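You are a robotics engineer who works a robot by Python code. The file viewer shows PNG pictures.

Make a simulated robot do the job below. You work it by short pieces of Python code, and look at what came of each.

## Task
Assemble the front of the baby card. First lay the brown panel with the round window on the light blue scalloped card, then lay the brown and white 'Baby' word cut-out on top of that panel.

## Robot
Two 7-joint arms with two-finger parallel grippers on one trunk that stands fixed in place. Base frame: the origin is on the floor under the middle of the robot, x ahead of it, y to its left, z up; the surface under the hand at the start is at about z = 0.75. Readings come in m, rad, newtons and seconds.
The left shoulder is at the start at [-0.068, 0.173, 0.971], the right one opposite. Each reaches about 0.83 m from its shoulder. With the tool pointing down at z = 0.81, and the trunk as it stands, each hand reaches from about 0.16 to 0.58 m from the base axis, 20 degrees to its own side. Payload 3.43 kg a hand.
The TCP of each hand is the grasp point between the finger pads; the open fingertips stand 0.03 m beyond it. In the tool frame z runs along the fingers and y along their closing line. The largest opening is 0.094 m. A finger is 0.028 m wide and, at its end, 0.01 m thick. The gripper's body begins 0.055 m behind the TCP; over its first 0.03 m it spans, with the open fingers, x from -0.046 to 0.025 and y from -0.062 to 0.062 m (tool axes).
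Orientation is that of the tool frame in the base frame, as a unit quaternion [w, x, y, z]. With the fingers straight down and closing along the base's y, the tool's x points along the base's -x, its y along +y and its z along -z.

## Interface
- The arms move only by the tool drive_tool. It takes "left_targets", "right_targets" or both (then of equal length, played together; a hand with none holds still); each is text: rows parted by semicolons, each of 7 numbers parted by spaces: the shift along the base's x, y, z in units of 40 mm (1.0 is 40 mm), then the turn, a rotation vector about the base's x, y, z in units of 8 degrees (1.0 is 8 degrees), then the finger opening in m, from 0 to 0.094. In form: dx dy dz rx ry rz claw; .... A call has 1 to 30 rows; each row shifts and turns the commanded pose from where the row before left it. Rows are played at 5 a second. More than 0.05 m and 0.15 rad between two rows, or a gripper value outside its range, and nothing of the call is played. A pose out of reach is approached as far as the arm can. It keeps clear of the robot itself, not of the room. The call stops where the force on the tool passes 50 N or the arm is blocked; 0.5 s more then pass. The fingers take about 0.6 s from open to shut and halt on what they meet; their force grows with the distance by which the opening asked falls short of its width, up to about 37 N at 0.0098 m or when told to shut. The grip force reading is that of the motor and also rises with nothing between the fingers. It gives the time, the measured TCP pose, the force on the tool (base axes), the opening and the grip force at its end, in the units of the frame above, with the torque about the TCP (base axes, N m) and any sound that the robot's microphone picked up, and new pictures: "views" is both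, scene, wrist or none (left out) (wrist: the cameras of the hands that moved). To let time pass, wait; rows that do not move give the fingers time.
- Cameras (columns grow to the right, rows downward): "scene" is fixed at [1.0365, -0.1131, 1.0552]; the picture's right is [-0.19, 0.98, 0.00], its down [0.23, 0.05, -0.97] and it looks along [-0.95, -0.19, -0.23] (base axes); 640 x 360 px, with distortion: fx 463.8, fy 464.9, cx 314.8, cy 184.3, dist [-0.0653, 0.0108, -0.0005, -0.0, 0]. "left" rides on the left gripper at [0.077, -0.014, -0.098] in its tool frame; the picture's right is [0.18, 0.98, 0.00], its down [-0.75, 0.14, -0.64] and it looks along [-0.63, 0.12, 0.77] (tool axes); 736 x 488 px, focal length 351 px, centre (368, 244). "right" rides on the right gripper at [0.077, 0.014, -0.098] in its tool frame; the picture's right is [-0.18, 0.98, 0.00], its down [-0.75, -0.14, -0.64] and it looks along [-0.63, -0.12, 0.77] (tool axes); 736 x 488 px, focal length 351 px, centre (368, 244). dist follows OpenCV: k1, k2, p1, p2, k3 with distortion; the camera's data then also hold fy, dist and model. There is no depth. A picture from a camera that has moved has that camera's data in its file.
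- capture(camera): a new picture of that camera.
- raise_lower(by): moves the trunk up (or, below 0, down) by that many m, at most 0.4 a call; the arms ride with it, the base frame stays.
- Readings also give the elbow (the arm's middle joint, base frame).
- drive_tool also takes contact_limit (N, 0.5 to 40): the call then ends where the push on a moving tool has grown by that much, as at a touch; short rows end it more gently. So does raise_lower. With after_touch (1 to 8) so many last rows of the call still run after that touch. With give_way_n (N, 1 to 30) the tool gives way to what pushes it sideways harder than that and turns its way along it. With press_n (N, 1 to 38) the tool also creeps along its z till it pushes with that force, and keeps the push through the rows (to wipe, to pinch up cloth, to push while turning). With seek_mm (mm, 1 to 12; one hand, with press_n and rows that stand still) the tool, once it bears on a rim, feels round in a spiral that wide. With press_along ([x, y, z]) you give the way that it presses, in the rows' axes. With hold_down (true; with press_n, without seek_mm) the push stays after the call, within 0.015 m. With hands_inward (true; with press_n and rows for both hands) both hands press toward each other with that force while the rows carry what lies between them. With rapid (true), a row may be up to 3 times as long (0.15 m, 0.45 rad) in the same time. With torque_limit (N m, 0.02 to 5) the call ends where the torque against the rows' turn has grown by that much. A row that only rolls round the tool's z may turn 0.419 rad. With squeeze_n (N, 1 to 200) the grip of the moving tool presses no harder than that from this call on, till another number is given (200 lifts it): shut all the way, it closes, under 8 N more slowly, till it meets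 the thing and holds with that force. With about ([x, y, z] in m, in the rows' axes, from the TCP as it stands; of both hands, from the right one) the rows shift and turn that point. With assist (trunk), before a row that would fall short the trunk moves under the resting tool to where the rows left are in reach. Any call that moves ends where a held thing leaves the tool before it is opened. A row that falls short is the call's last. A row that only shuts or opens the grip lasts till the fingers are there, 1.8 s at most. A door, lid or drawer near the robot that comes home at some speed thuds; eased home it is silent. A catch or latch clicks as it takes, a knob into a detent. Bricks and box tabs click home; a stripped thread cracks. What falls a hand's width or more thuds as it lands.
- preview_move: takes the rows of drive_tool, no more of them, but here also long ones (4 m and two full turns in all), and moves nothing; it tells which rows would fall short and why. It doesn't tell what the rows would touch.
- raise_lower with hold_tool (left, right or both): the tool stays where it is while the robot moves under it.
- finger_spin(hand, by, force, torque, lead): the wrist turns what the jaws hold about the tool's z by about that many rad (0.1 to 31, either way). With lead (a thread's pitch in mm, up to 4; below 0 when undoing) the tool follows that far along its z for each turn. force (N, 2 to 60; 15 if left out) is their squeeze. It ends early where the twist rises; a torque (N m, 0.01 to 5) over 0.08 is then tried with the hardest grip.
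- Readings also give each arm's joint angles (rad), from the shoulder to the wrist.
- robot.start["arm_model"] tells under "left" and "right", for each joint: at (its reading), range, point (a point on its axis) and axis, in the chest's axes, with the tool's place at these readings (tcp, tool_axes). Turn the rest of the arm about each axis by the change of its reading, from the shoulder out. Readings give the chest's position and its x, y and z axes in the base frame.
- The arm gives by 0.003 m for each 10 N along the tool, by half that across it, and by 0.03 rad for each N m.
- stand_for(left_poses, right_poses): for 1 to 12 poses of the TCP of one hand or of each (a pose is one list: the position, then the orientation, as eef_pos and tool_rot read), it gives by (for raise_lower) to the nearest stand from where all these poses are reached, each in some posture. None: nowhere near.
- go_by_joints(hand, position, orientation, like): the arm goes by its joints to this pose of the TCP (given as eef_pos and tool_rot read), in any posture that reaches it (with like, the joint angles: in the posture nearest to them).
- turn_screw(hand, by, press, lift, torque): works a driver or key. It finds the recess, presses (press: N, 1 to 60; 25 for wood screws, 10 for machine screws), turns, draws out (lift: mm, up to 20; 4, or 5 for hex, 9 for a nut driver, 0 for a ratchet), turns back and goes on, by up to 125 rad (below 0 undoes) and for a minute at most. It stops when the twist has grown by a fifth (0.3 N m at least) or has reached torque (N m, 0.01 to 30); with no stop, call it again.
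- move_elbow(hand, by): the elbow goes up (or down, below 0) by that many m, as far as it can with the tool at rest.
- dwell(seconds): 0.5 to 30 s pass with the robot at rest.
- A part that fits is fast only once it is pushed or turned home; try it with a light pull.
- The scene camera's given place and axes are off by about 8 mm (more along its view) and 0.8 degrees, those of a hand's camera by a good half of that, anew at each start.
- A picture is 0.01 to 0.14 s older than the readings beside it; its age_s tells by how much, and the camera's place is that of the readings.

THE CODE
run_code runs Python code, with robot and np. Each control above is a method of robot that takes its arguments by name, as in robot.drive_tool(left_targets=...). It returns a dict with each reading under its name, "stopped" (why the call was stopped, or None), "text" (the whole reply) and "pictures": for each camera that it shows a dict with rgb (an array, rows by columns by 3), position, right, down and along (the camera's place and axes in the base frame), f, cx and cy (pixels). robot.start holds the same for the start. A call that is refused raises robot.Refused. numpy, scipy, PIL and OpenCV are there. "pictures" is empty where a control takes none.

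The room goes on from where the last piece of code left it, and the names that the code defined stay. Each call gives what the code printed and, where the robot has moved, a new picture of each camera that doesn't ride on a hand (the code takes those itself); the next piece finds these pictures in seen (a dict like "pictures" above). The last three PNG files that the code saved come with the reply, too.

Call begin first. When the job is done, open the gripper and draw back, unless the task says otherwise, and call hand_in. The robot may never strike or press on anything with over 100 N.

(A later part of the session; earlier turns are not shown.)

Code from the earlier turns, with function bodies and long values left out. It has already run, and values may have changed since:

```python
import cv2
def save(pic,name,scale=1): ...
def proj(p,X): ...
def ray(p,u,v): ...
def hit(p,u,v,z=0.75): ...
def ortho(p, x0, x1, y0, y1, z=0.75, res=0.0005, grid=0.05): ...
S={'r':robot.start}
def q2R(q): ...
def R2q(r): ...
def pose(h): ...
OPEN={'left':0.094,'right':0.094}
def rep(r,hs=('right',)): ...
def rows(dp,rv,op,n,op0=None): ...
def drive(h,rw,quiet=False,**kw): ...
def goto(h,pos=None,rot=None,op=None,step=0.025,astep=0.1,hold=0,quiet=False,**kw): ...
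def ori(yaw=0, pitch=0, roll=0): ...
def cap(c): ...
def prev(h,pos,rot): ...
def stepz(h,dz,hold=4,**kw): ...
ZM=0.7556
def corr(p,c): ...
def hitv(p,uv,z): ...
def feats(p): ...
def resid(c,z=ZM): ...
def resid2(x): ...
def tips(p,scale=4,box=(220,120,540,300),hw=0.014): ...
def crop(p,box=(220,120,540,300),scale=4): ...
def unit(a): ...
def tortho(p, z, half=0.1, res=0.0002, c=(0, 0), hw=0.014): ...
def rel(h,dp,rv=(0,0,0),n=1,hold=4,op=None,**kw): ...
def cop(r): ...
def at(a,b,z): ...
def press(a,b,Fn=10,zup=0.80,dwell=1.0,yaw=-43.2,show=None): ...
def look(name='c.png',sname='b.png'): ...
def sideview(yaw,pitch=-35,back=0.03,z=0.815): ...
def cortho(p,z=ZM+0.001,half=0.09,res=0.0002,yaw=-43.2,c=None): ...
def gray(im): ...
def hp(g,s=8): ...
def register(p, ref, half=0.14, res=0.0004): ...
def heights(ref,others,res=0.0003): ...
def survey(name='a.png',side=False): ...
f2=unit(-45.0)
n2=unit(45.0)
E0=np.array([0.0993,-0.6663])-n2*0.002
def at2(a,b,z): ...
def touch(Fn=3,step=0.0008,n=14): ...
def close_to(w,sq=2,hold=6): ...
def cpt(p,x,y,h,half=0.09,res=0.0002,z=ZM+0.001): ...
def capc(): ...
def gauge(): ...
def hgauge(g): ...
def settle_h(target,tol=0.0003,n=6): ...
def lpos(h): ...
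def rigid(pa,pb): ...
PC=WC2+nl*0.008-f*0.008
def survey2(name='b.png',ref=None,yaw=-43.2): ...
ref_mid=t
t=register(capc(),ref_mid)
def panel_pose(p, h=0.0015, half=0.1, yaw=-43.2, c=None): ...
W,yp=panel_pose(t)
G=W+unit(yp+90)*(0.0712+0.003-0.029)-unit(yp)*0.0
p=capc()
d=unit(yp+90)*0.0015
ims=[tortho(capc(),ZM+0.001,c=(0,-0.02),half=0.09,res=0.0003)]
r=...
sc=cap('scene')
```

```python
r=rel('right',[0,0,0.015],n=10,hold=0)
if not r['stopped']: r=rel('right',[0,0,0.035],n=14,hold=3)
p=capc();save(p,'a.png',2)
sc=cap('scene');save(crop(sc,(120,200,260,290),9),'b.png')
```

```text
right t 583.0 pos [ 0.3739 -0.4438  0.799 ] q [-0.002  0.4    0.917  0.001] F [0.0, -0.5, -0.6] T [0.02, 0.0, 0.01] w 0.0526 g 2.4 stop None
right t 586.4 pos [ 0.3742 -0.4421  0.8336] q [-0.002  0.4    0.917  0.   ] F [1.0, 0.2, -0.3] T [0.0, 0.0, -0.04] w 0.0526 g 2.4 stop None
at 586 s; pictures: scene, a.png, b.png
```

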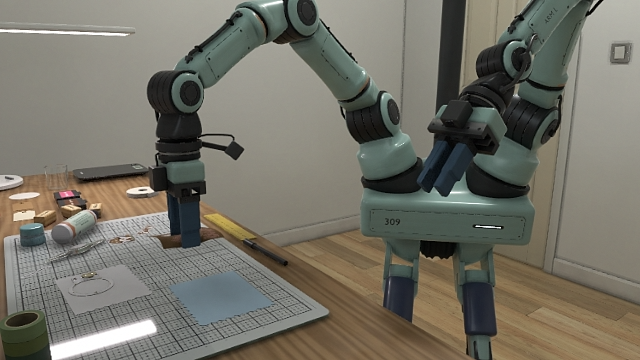

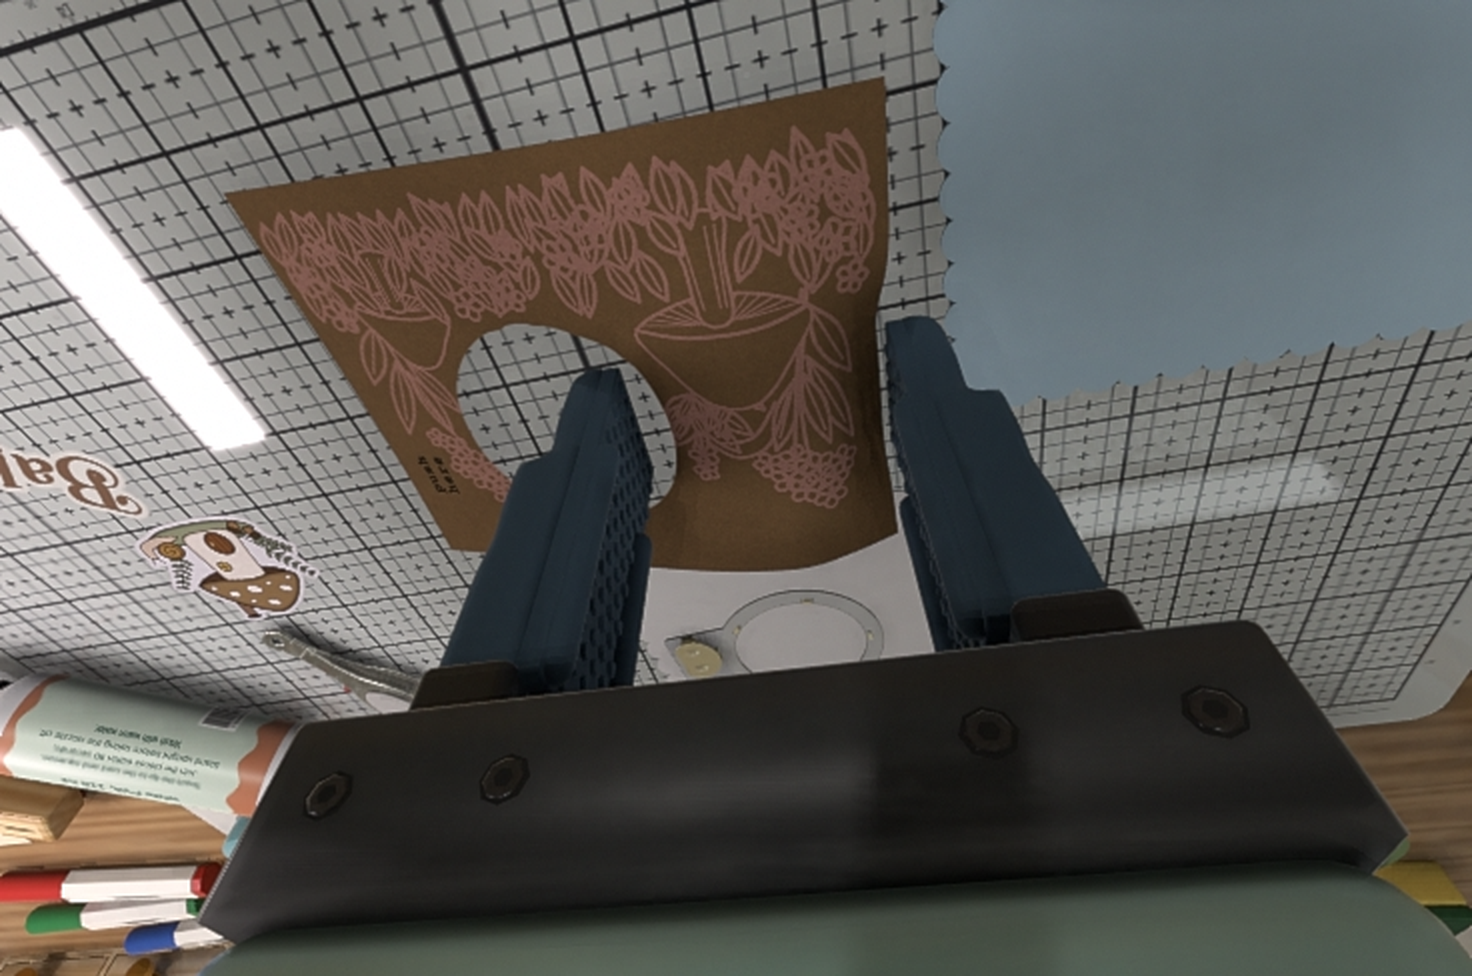

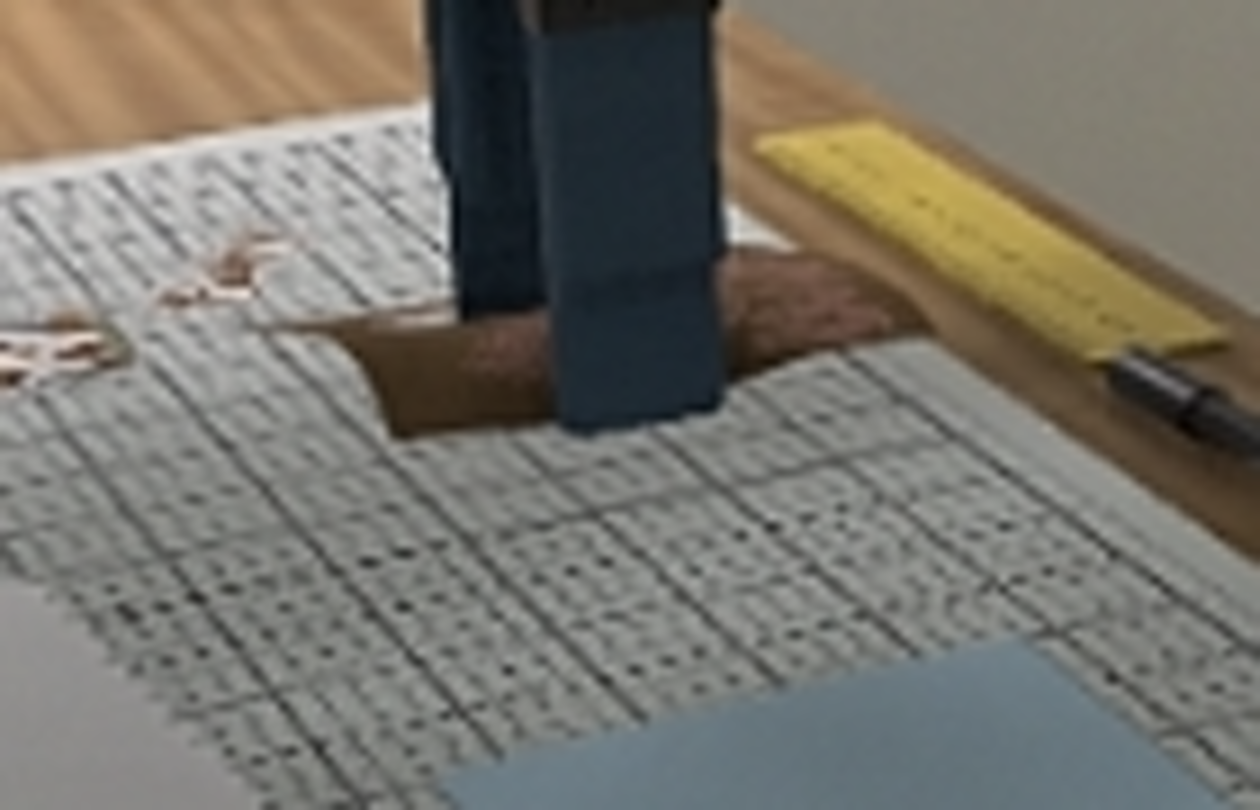

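```python
r=goto('right',at2(0.008,-0.0175,0.838),ori(-45),step=0.008,hold=3)
if not r['stopped']: r=goto('right',at2(0.008,-0.0175,0.795),ori(-45),step=0.002,hold=4)
p=capc();save(p,'a.png',2);save(tortho(p,ZM,c=(0,-0.02),half=0.11),'c.png')
```

```text
right t 592.9 pos [ 0.193  -0.5998  0.8367] q [-0.001  0.388  0.922  0.001] F [0.6, 0.6, 0.8] T [-0.01, 0.01, -0.01] w 0.0526 g 2.3 stop None
right t 596.9 pos [ 0.0914 -0.6881  0.8396] q [-0.001  0.381  0.925  0.002] F [0.7, 0.0, 0.0] T [-0.04, -0.01, -0.01] w 0.0526 g 2.0 stop None
right t 602.4 pos [ 0.0921 -0.6861  0.7956] q [-0.001  0.381  0.925  0.002] F [0.3, -0.1, 0.0] T [0.0, 0.02, 0.02] w 0.0526 g 1.8 stop None
at 602 s; pictures: scene, a.png, c.png
```

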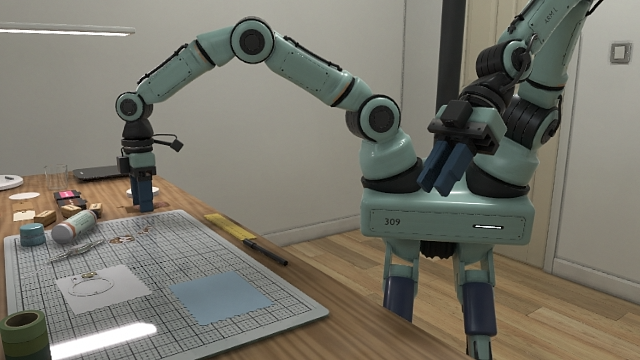

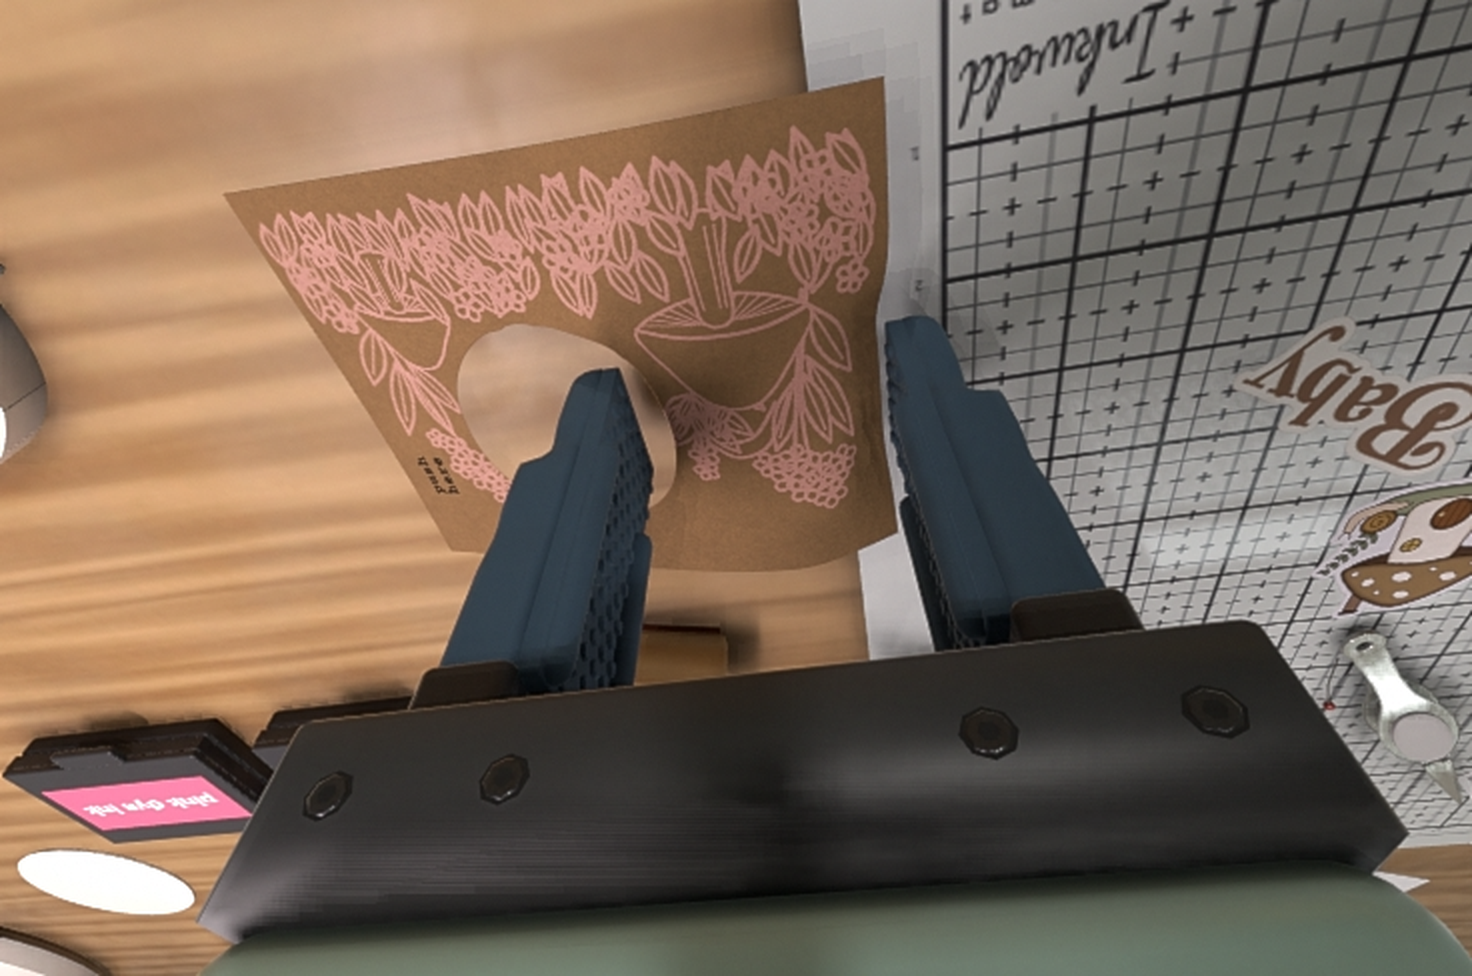

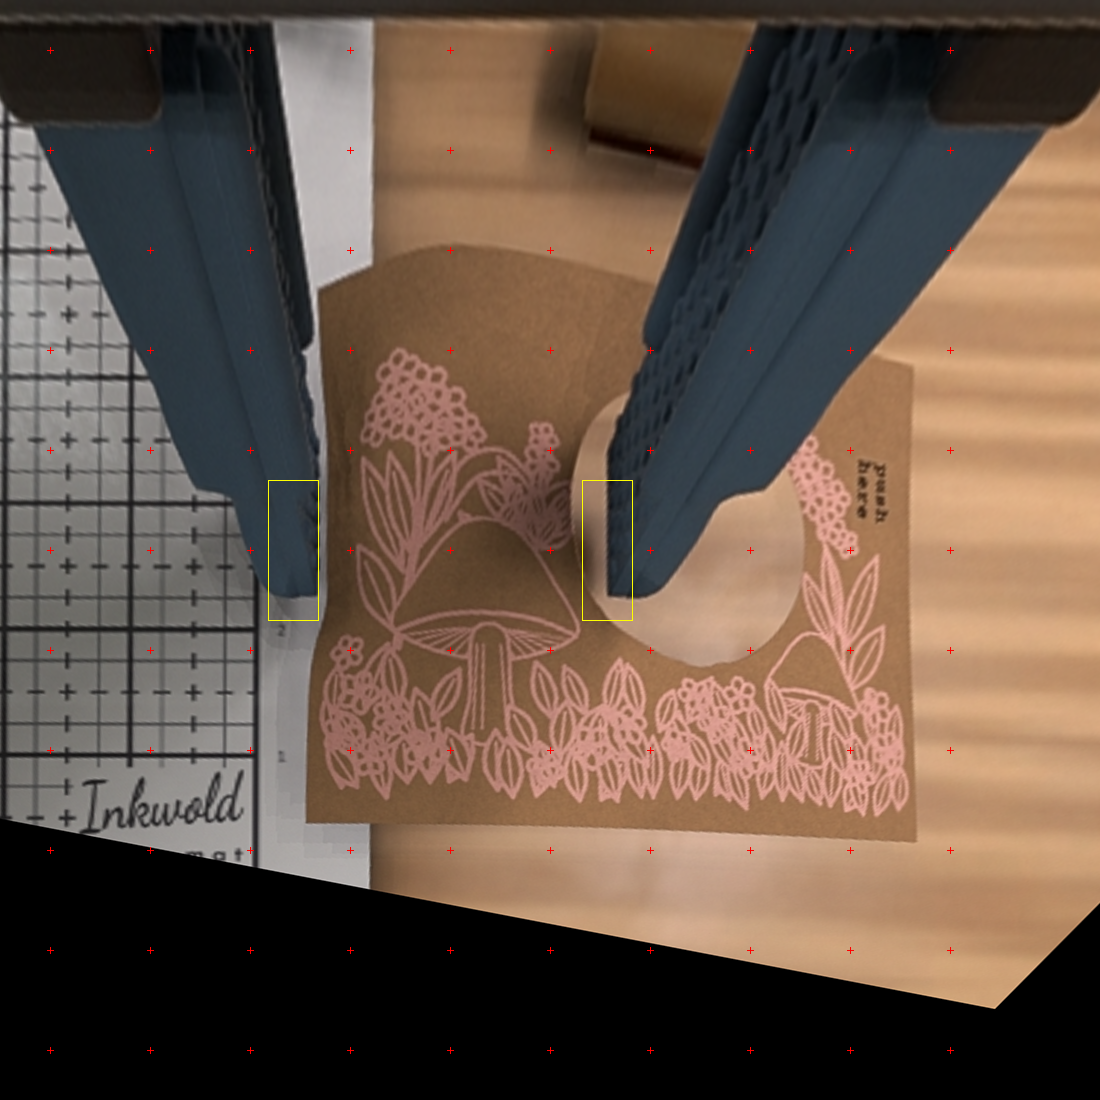

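```python
d=-n2*0.004
r=rel('right',[d[0],d[1],0],n=3,hold=0)
r=rel('right',[0,0,-0.0088],n=8,hold=4)
r=close_to(0.060,sq=8,hold=4)
r=rel('right',[0,0,0.03],n=10,hold=0)
PC_mid=PC.copy()
PC=np.array(at2(0.0,-0.05,0)[:2])
def topview(yaw=-43.2,z=0.855):
    q=PC+unit(yaw)*0.005
    goto('right',[q[0],q[1],z],ori(yaw,12),op=0.094,hold=4,quiet=True);return capc()
t=topview(-45);save(cortho(t,ZM+0.001,0.1,yaw=-45),'c.png')
```

```text
right t 603.3 pos [ 0.0911 -0.6875  0.795 ] q [-0.001  0.381  0.925  0.002] F [-0.6, 0.4, -0.1] T [0.04, 0.0, 0.0] w 0.0526 g 1.8 stop None
right t 605.7 pos [ 0.0881 -0.6874  0.7863] q [-0.001  0.381  0.925  0.002] F [-0.1, -0.1, -0.9] T [-0.01, -0.03, -0.01] w 0.0525 g 2.4 stop None
right t 606.9 pos [ 0.0881 -0.6872  0.7863] q [ 0.002  0.381  0.924 -0.003] F [0.7, -0.6, 0.0] T [0.02, 0.0, 0.0] w 0.0604 g 0.2 stop None
right t 609.3 pos [ 0.0884 -0.6882  0.8155] q [ 0.002  0.381  0.924 -0.003] F [0.4, 0.0, 0.3] T [0.01, 0.0, 0.0] w 0.0604 g 0.1 stop None
at 611 s; pictures: scene, c.png
```

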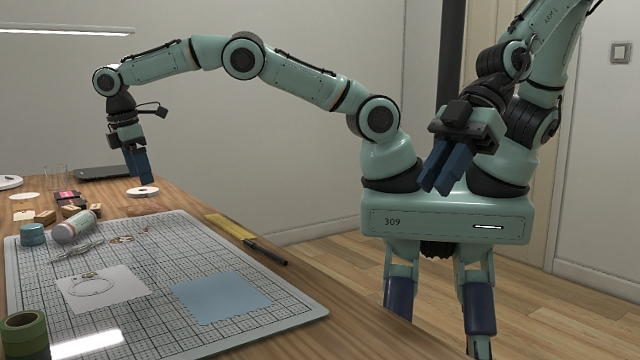

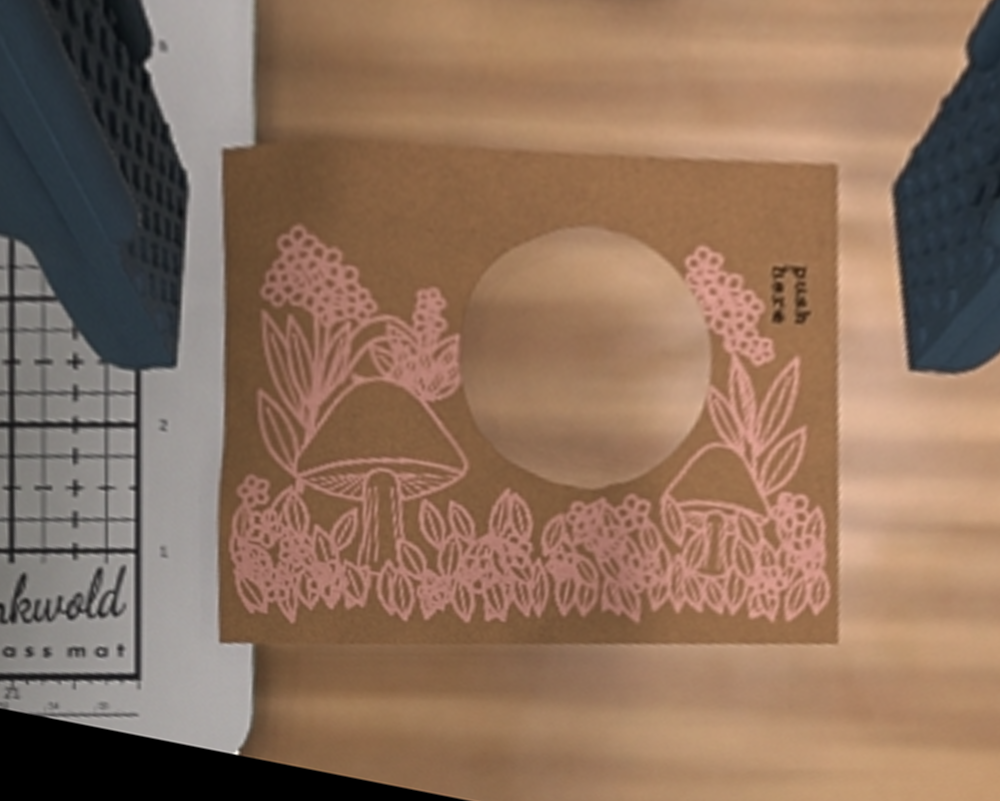

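```python
def ridge_press(a,b,Fn=6,op=0.03,show='a.png'):
    goto('right',at2(a,b,0.83),ori(45),op=op,hold=0,quiet=True)
    goto('right',at2(a,b,0.80),ori(45),step=0.01,hold=3,quiet=True)
    goto('right',at2(a,b,0.7825),ori(45),step=0.0012,hold=3,quiet=True)
    r=S['r'];rep(r)
    for i in range(12):
        if r['right_contact_force'][2]>Fn: break
        r=stepz('right',-0.0008,hold=4,quiet=True)
    rep(r);cop(r)
    p=capc();save(np.rot90(p['rgb'],2),show,2)
    rel('right',[0,0,0.016],n=12,hold=0,quiet=True)
    rel('right',[0,0,0.03],n=4,hold=0,quiet=True)
    return p
def survey3(name='b.png'):
    goto('right',[PC[0],PC[1],0.845],ori(-45),step=0.015,op=0.094,quiet=True)
    q=PC-f2*0.045
    goto('right',[q[0],q[1],0.825],ori(-45,-35),step=0.015,hold=4,quiet=True);a=capc()
    t=topview(-45)
    return t,a
t0,a0=survey3()
pp=ridge_press(0.018,-0.0296)
t1,a1=survey3()
save(np.vstack([np.hstack([cortho(t0,yaw=-45),cortho(a0,yaw=-45)]),np.hstack([cortho(t1,yaw=-45),cortho(a1,yaw=-45)])]),'c.png')
```

```text
right t 626.0 pos [ 0.0873 -0.7024  0.7834] q [ 0.    -0.385  0.923  0.   ] F [0.0, 0.7, 2.2] T [0.04, 0.0, -0.01] w 0.0302 g 0.0 stop None
right t 632.6 pos [ 0.0877 -0.7032  0.7811] q [ 0.    -0.385  0.923  0.   ] F [-0.2, -0.2, 6.8] T [0.05, -0.01, -0.01] w 0.0303 g 0.1 stop None
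  Fz 6.8  cop fwd 0.0075 left 0.0041
at 645 s; pictures: scene, a.png, c.png
```

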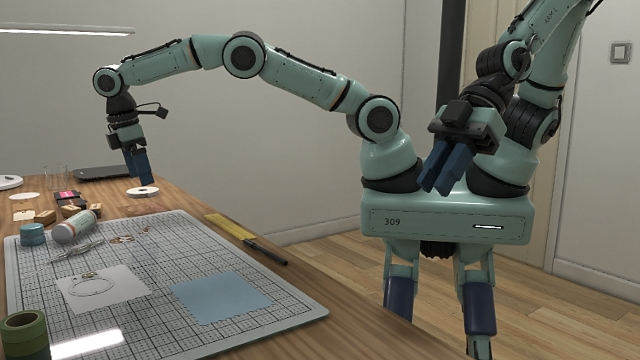

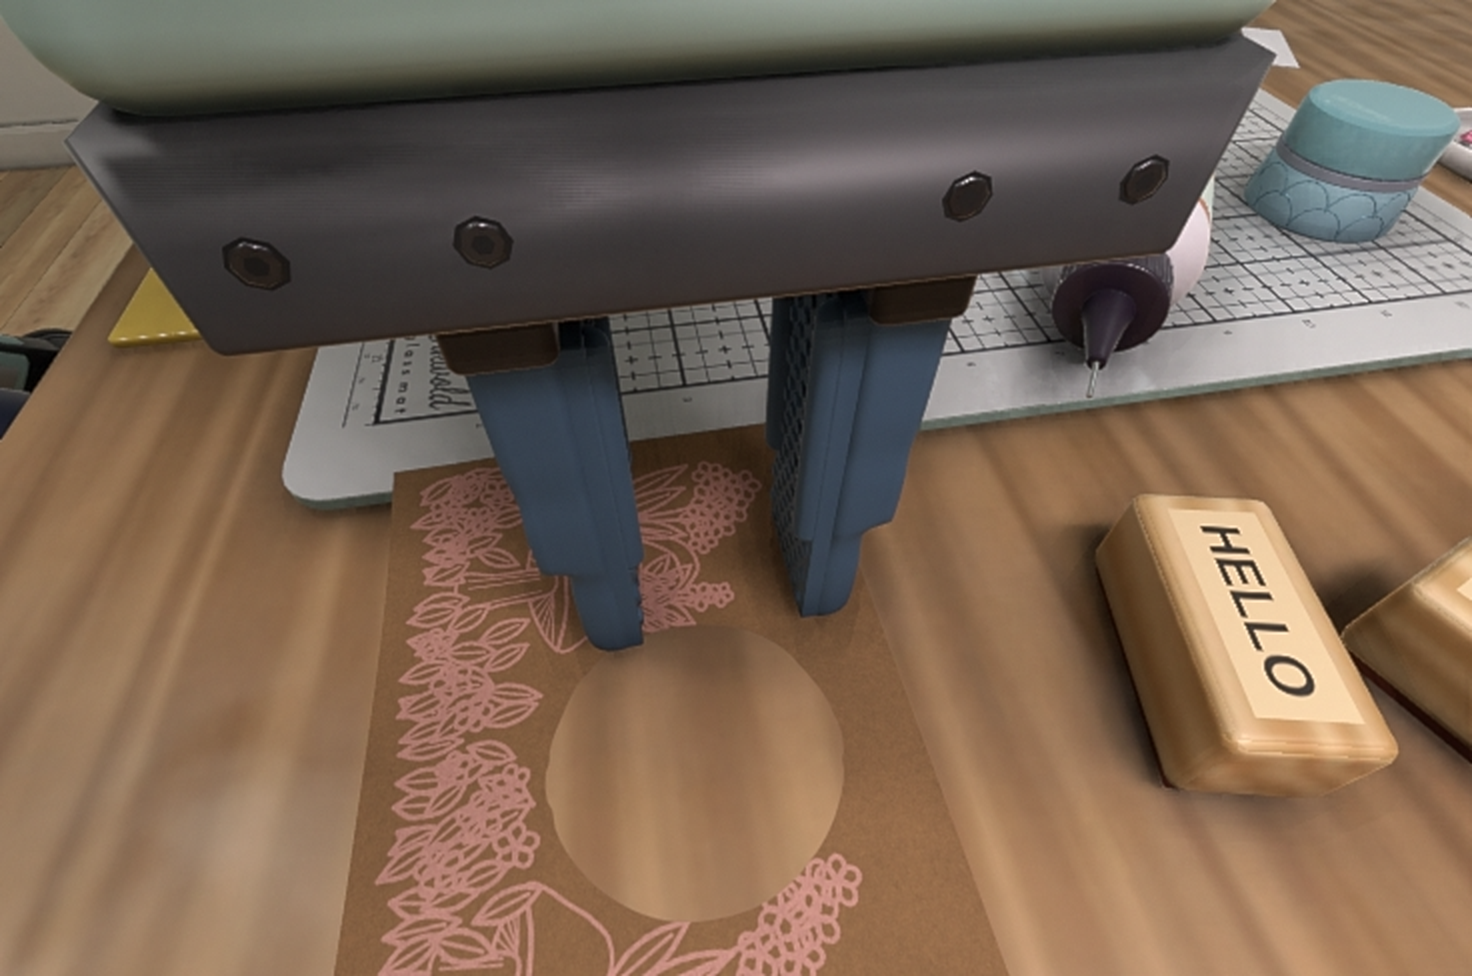

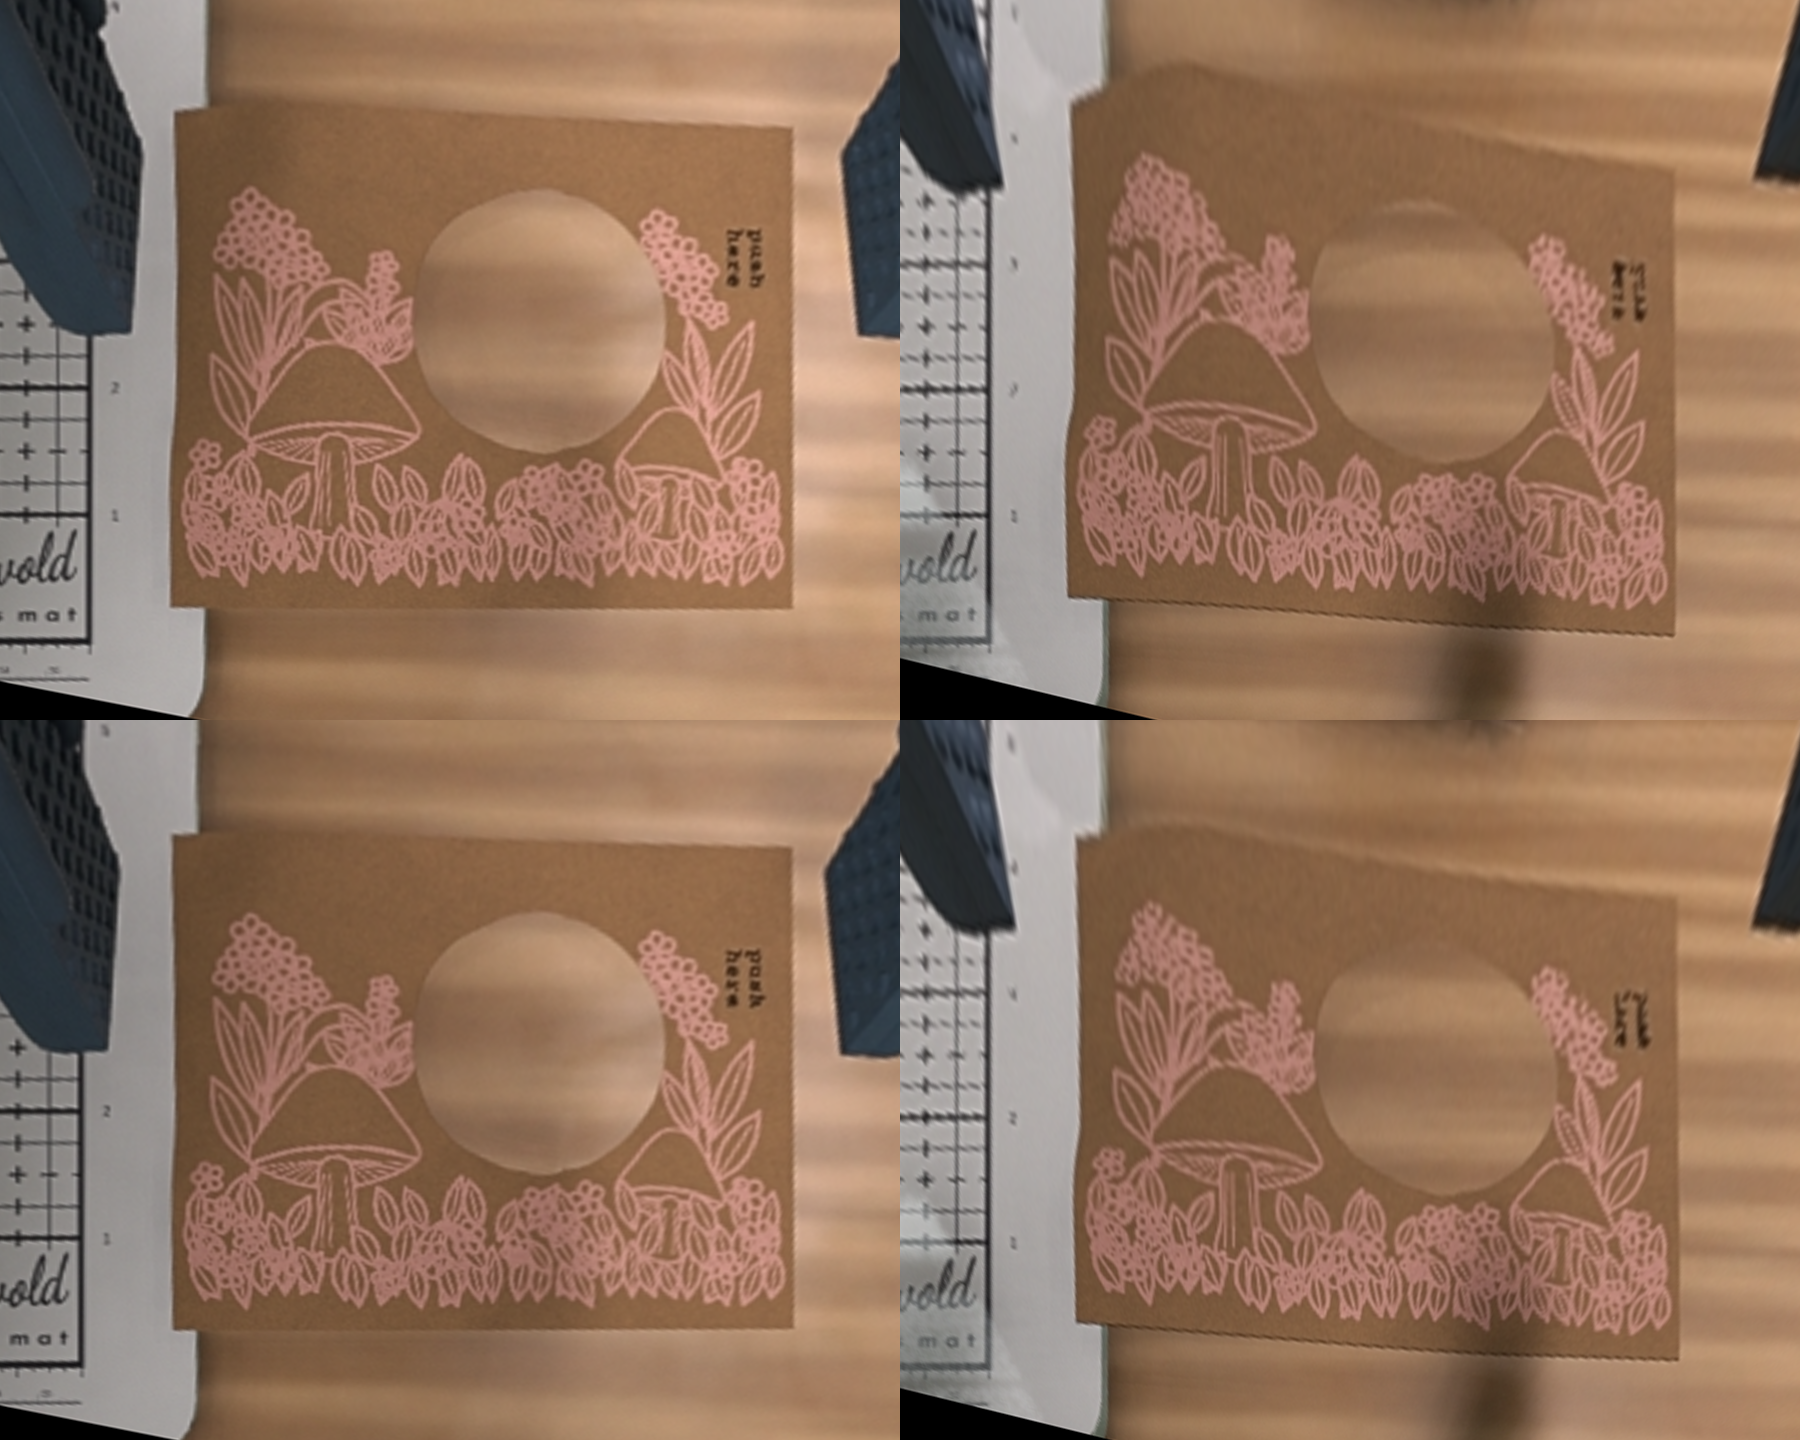

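```python
def ridge_press2(a,b,drag,Fn=6,op=0.03,show='a.png'):
    goto('right',at2(a,b,0.83),ori(45),op=op,hold=0,quiet=True)
    goto('right',at2(a,b,0.80),ori(45),step=0.01,hold=3,quiet=True)
    goto('right',at2(a,b,0.7825),ori(45),step=0.0012,hold=3,quiet=True)
    r=S['r']
    for i in range(12):
        if r['right_contact_force'][2]>Fn: break
        r=stepz('right',-0.0008,hold=4,quiet=True)
    rep(r);cop(r)
    p1=capc()
    d=n2*drag
    r=rel('right',[d[0],d[1],0],n=6,hold=4)
    p=capc();save(np.vstack([np.rot90(crop(x,(280,130,620,310),3.5),2) for x in (p1,p)]),show)
    rel('right',[0,0,0.016],n=12,hold=0,quiet=True)
    rel('right',[0,0,0.03],n=4,hold=0,quiet=True)
    return p
pp=ridge_press2(0.018,-0.0296,0.0055)
t2,a2=survey3()
save(np.vstack([np.hstack([cortho(t1,yaw=-45),cortho(a1,yaw=-45)]),np.hstack([cortho(t2,yaw=-45),cortho(a2,yaw=-45)])]),'c.png')
```

```text
right t 660.3 pos [ 0.0895 -0.7024  0.7826] q [ 0.002 -0.384  0.923  0.   ] F [-0.6, 0.7, 6.4] T [0.07, -0.02, -0.01] w 0.0299 g 0.1 stop None
  Fz 6.4  cop fwd 0.0095 left 0.0012
right t 662.4 pos [ 0.0898 -0.7016  0.7821] q [ 0.    -0.384  0.923 -0.001] F [-2.1, -0.8, 4.6] T [0.02, 0.01, 0.04] w 0.0299 g 0.4 stop None
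at 675 s; pictures: scene, a.png, c.png
```

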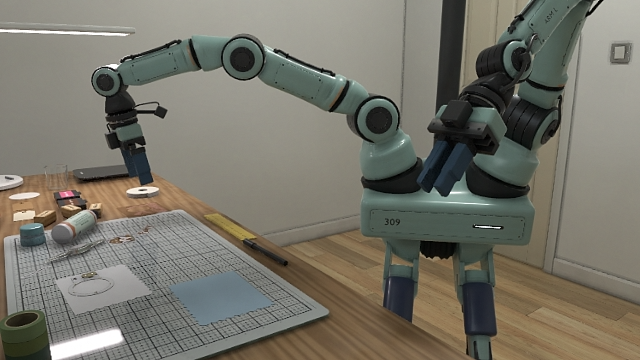

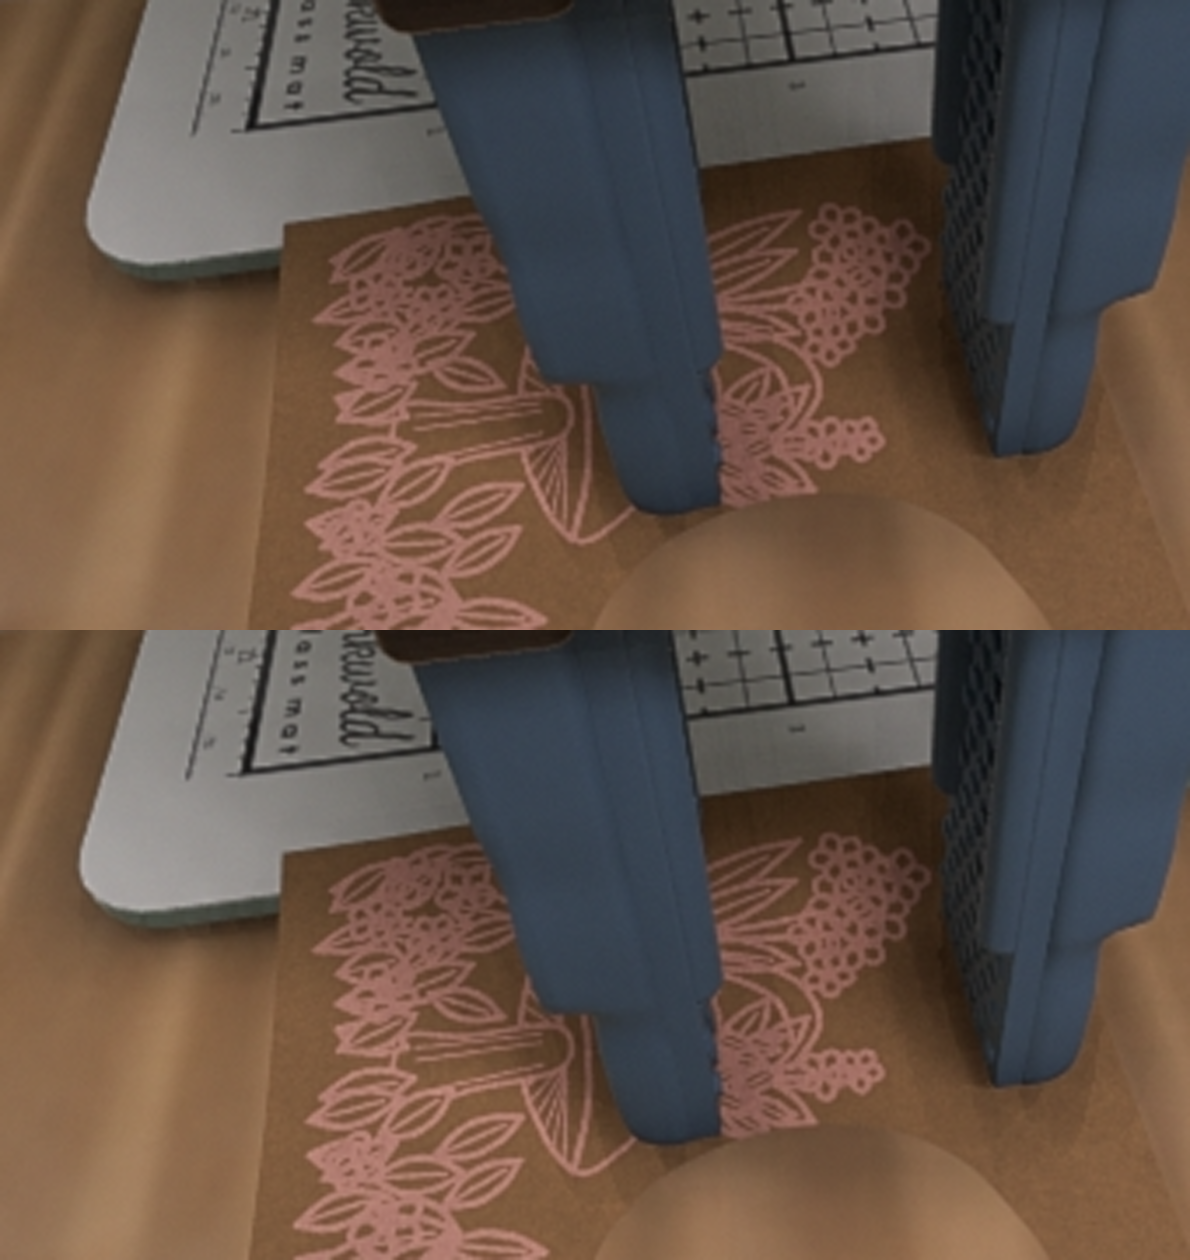

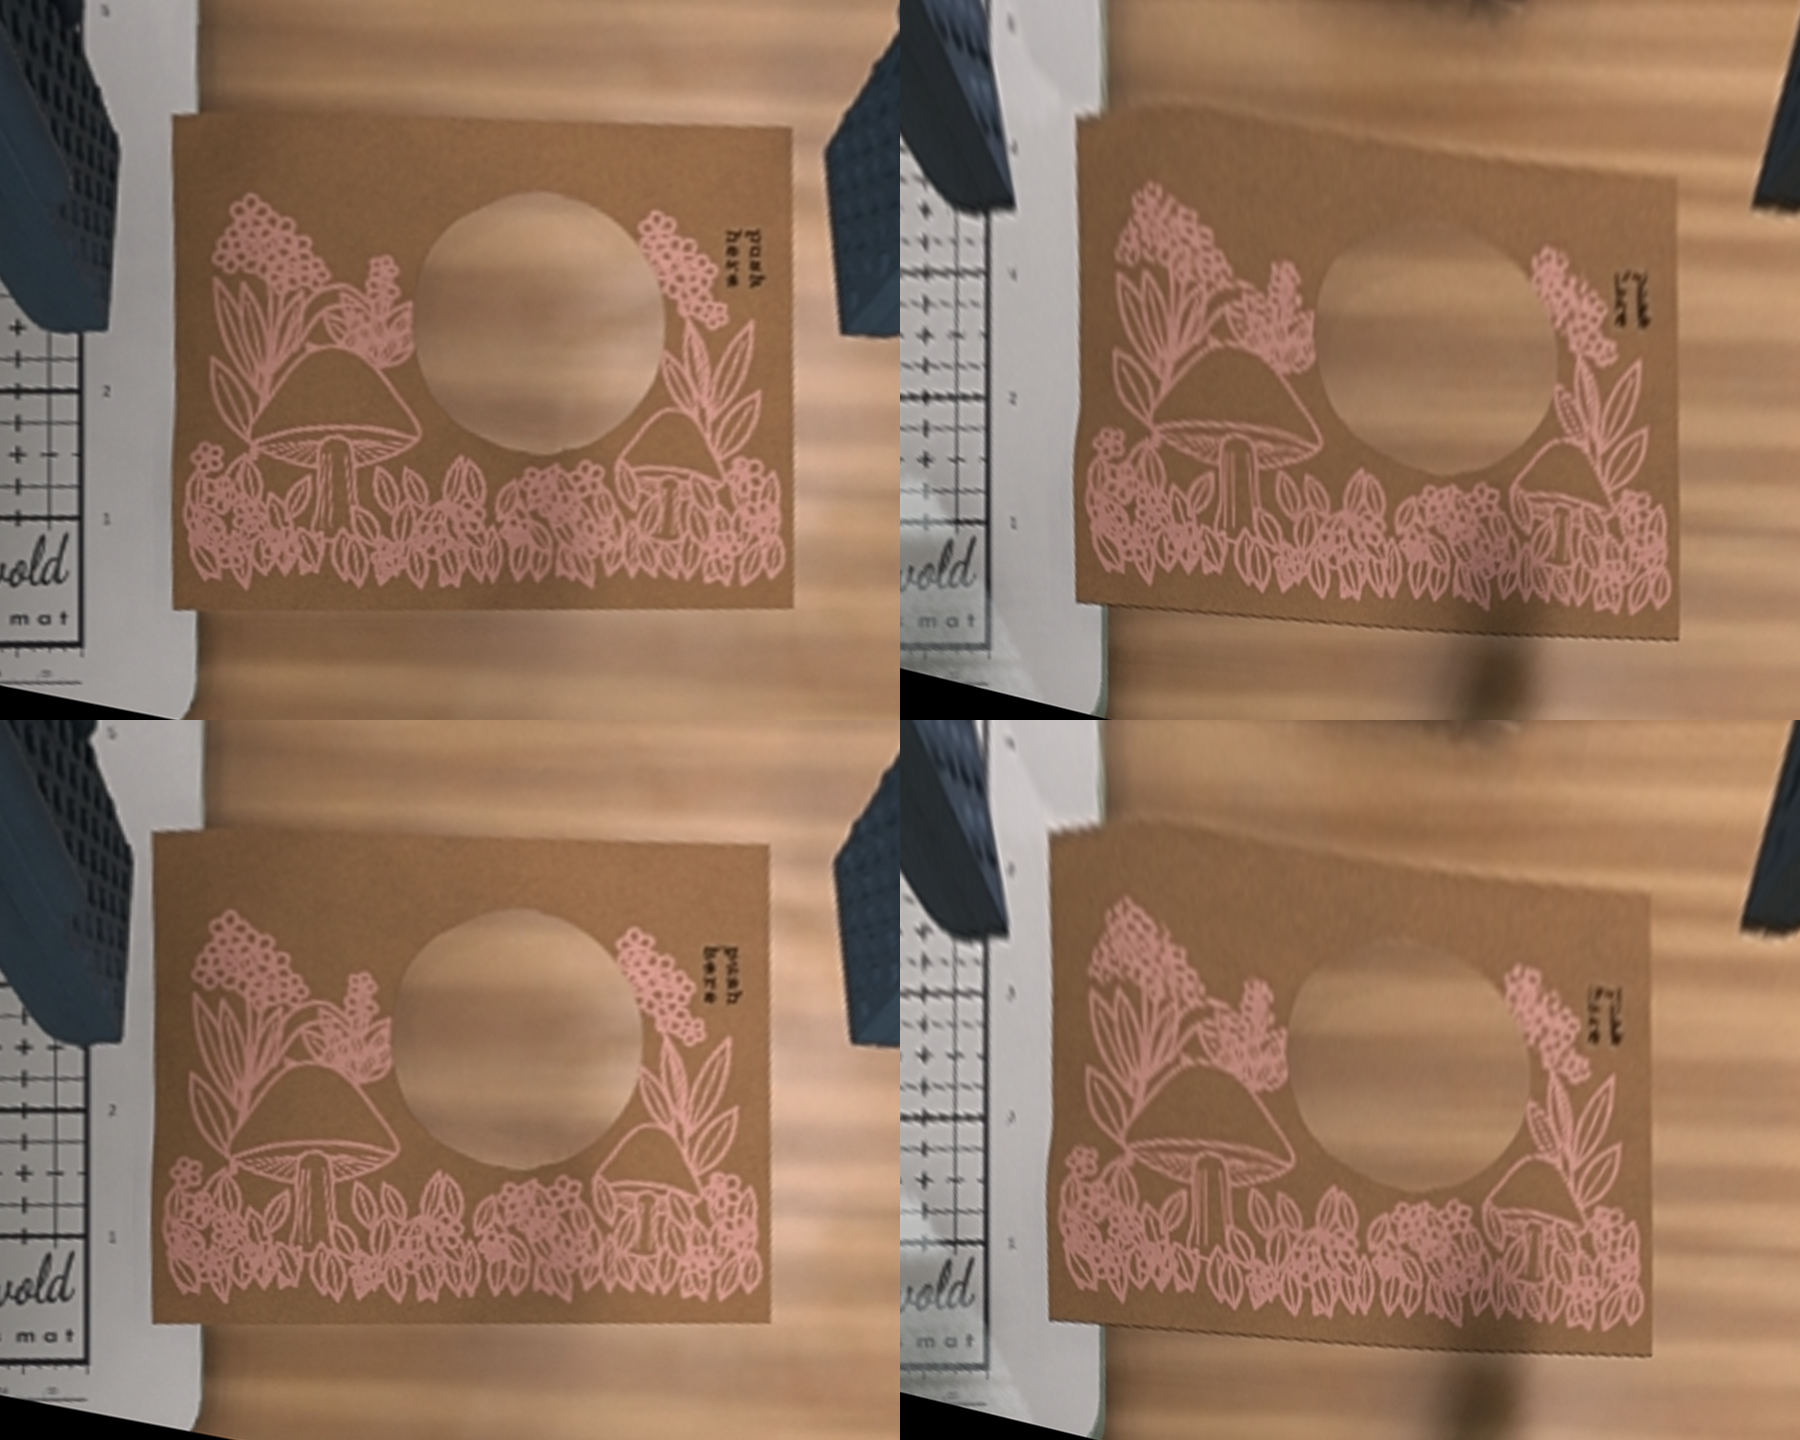

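```python
# window centre in the last top view: px (517,318) of cortho(yaw -45), table level
def cpt2(p,x,y,z,yaw=-45,half=0.09):
    X=np.r_[PC+(half*0.8-y*0.0002)*unit(yaw)+(half-x*0.0002)*unit(yaw+90),ZM+0.001]
    u,v=proj(p,X);return hit(p,u,v,z)[:2]
W=cpt2(t2,517,318,ZM-0.002);print(W,(W-E0)@f2,(W-E0)@n2)
goto('right',[W[0],W[1],0.83],ori(-45),op=0.010,hold=2,quiet=True)
goto('right',[W[0],W[1],0.795],ori(-45),step=0.01,hold=2,quiet=True)
goto('right',[W[0],W[1],0.783],ori(-45),step=0.002,hold=3,quiet=True)
for i in range(12):
    r=stepz('right',-0.0007,hold=5,quiet=True)
    if r['right_contact_force'][2]>2.8: break
rep(r)
d=-n2*0.030
r=drive('right',rows([d[0],d[1],0],[0,0,0],OPEN['right'],16)+rows([0,0,0],[0,0,0],OPEN['right'],3),press_n=3)
rel('right',[0,0,0.006],n=4,hold=2,quiet=True)
rel('right',[0,0,0.04],n=4,hold=0,quiet=True)
PC=np.array(at2(0.0,-0.08,0)[:2])
t3,a3=survey3()
ZT=ZM-0.0052
save(np.hstack([cortho(t3,ZT+0.0004,yaw=-45),cortho(a3,ZT+0.0004,yaw=-45)]),'c.png');save(t3,'a.png',1.5)
```

```text
[ 0.05939272 -0.71931832] 0.009270900529991367 -0.06370832054725607
right t 688.4 pos [ 0.0588 -0.7182  0.7826] q [0.002 0.383 0.924 0.   ] F [1.4, -1.4, 4.2] T [0.01, -0.04, -0.01] w 0.0089 g 0.0 stop None
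right t 692.4 pos [ 0.0377 -0.7398  0.7798] q [0.001 0.383 0.924 0.002] F [0.4, 0.5, 3.3] T [0.07, -0.04, 0.0] w 0.0092 g 0.5 stop None
at 701 s; pictures: scene, c.png, a.png
```

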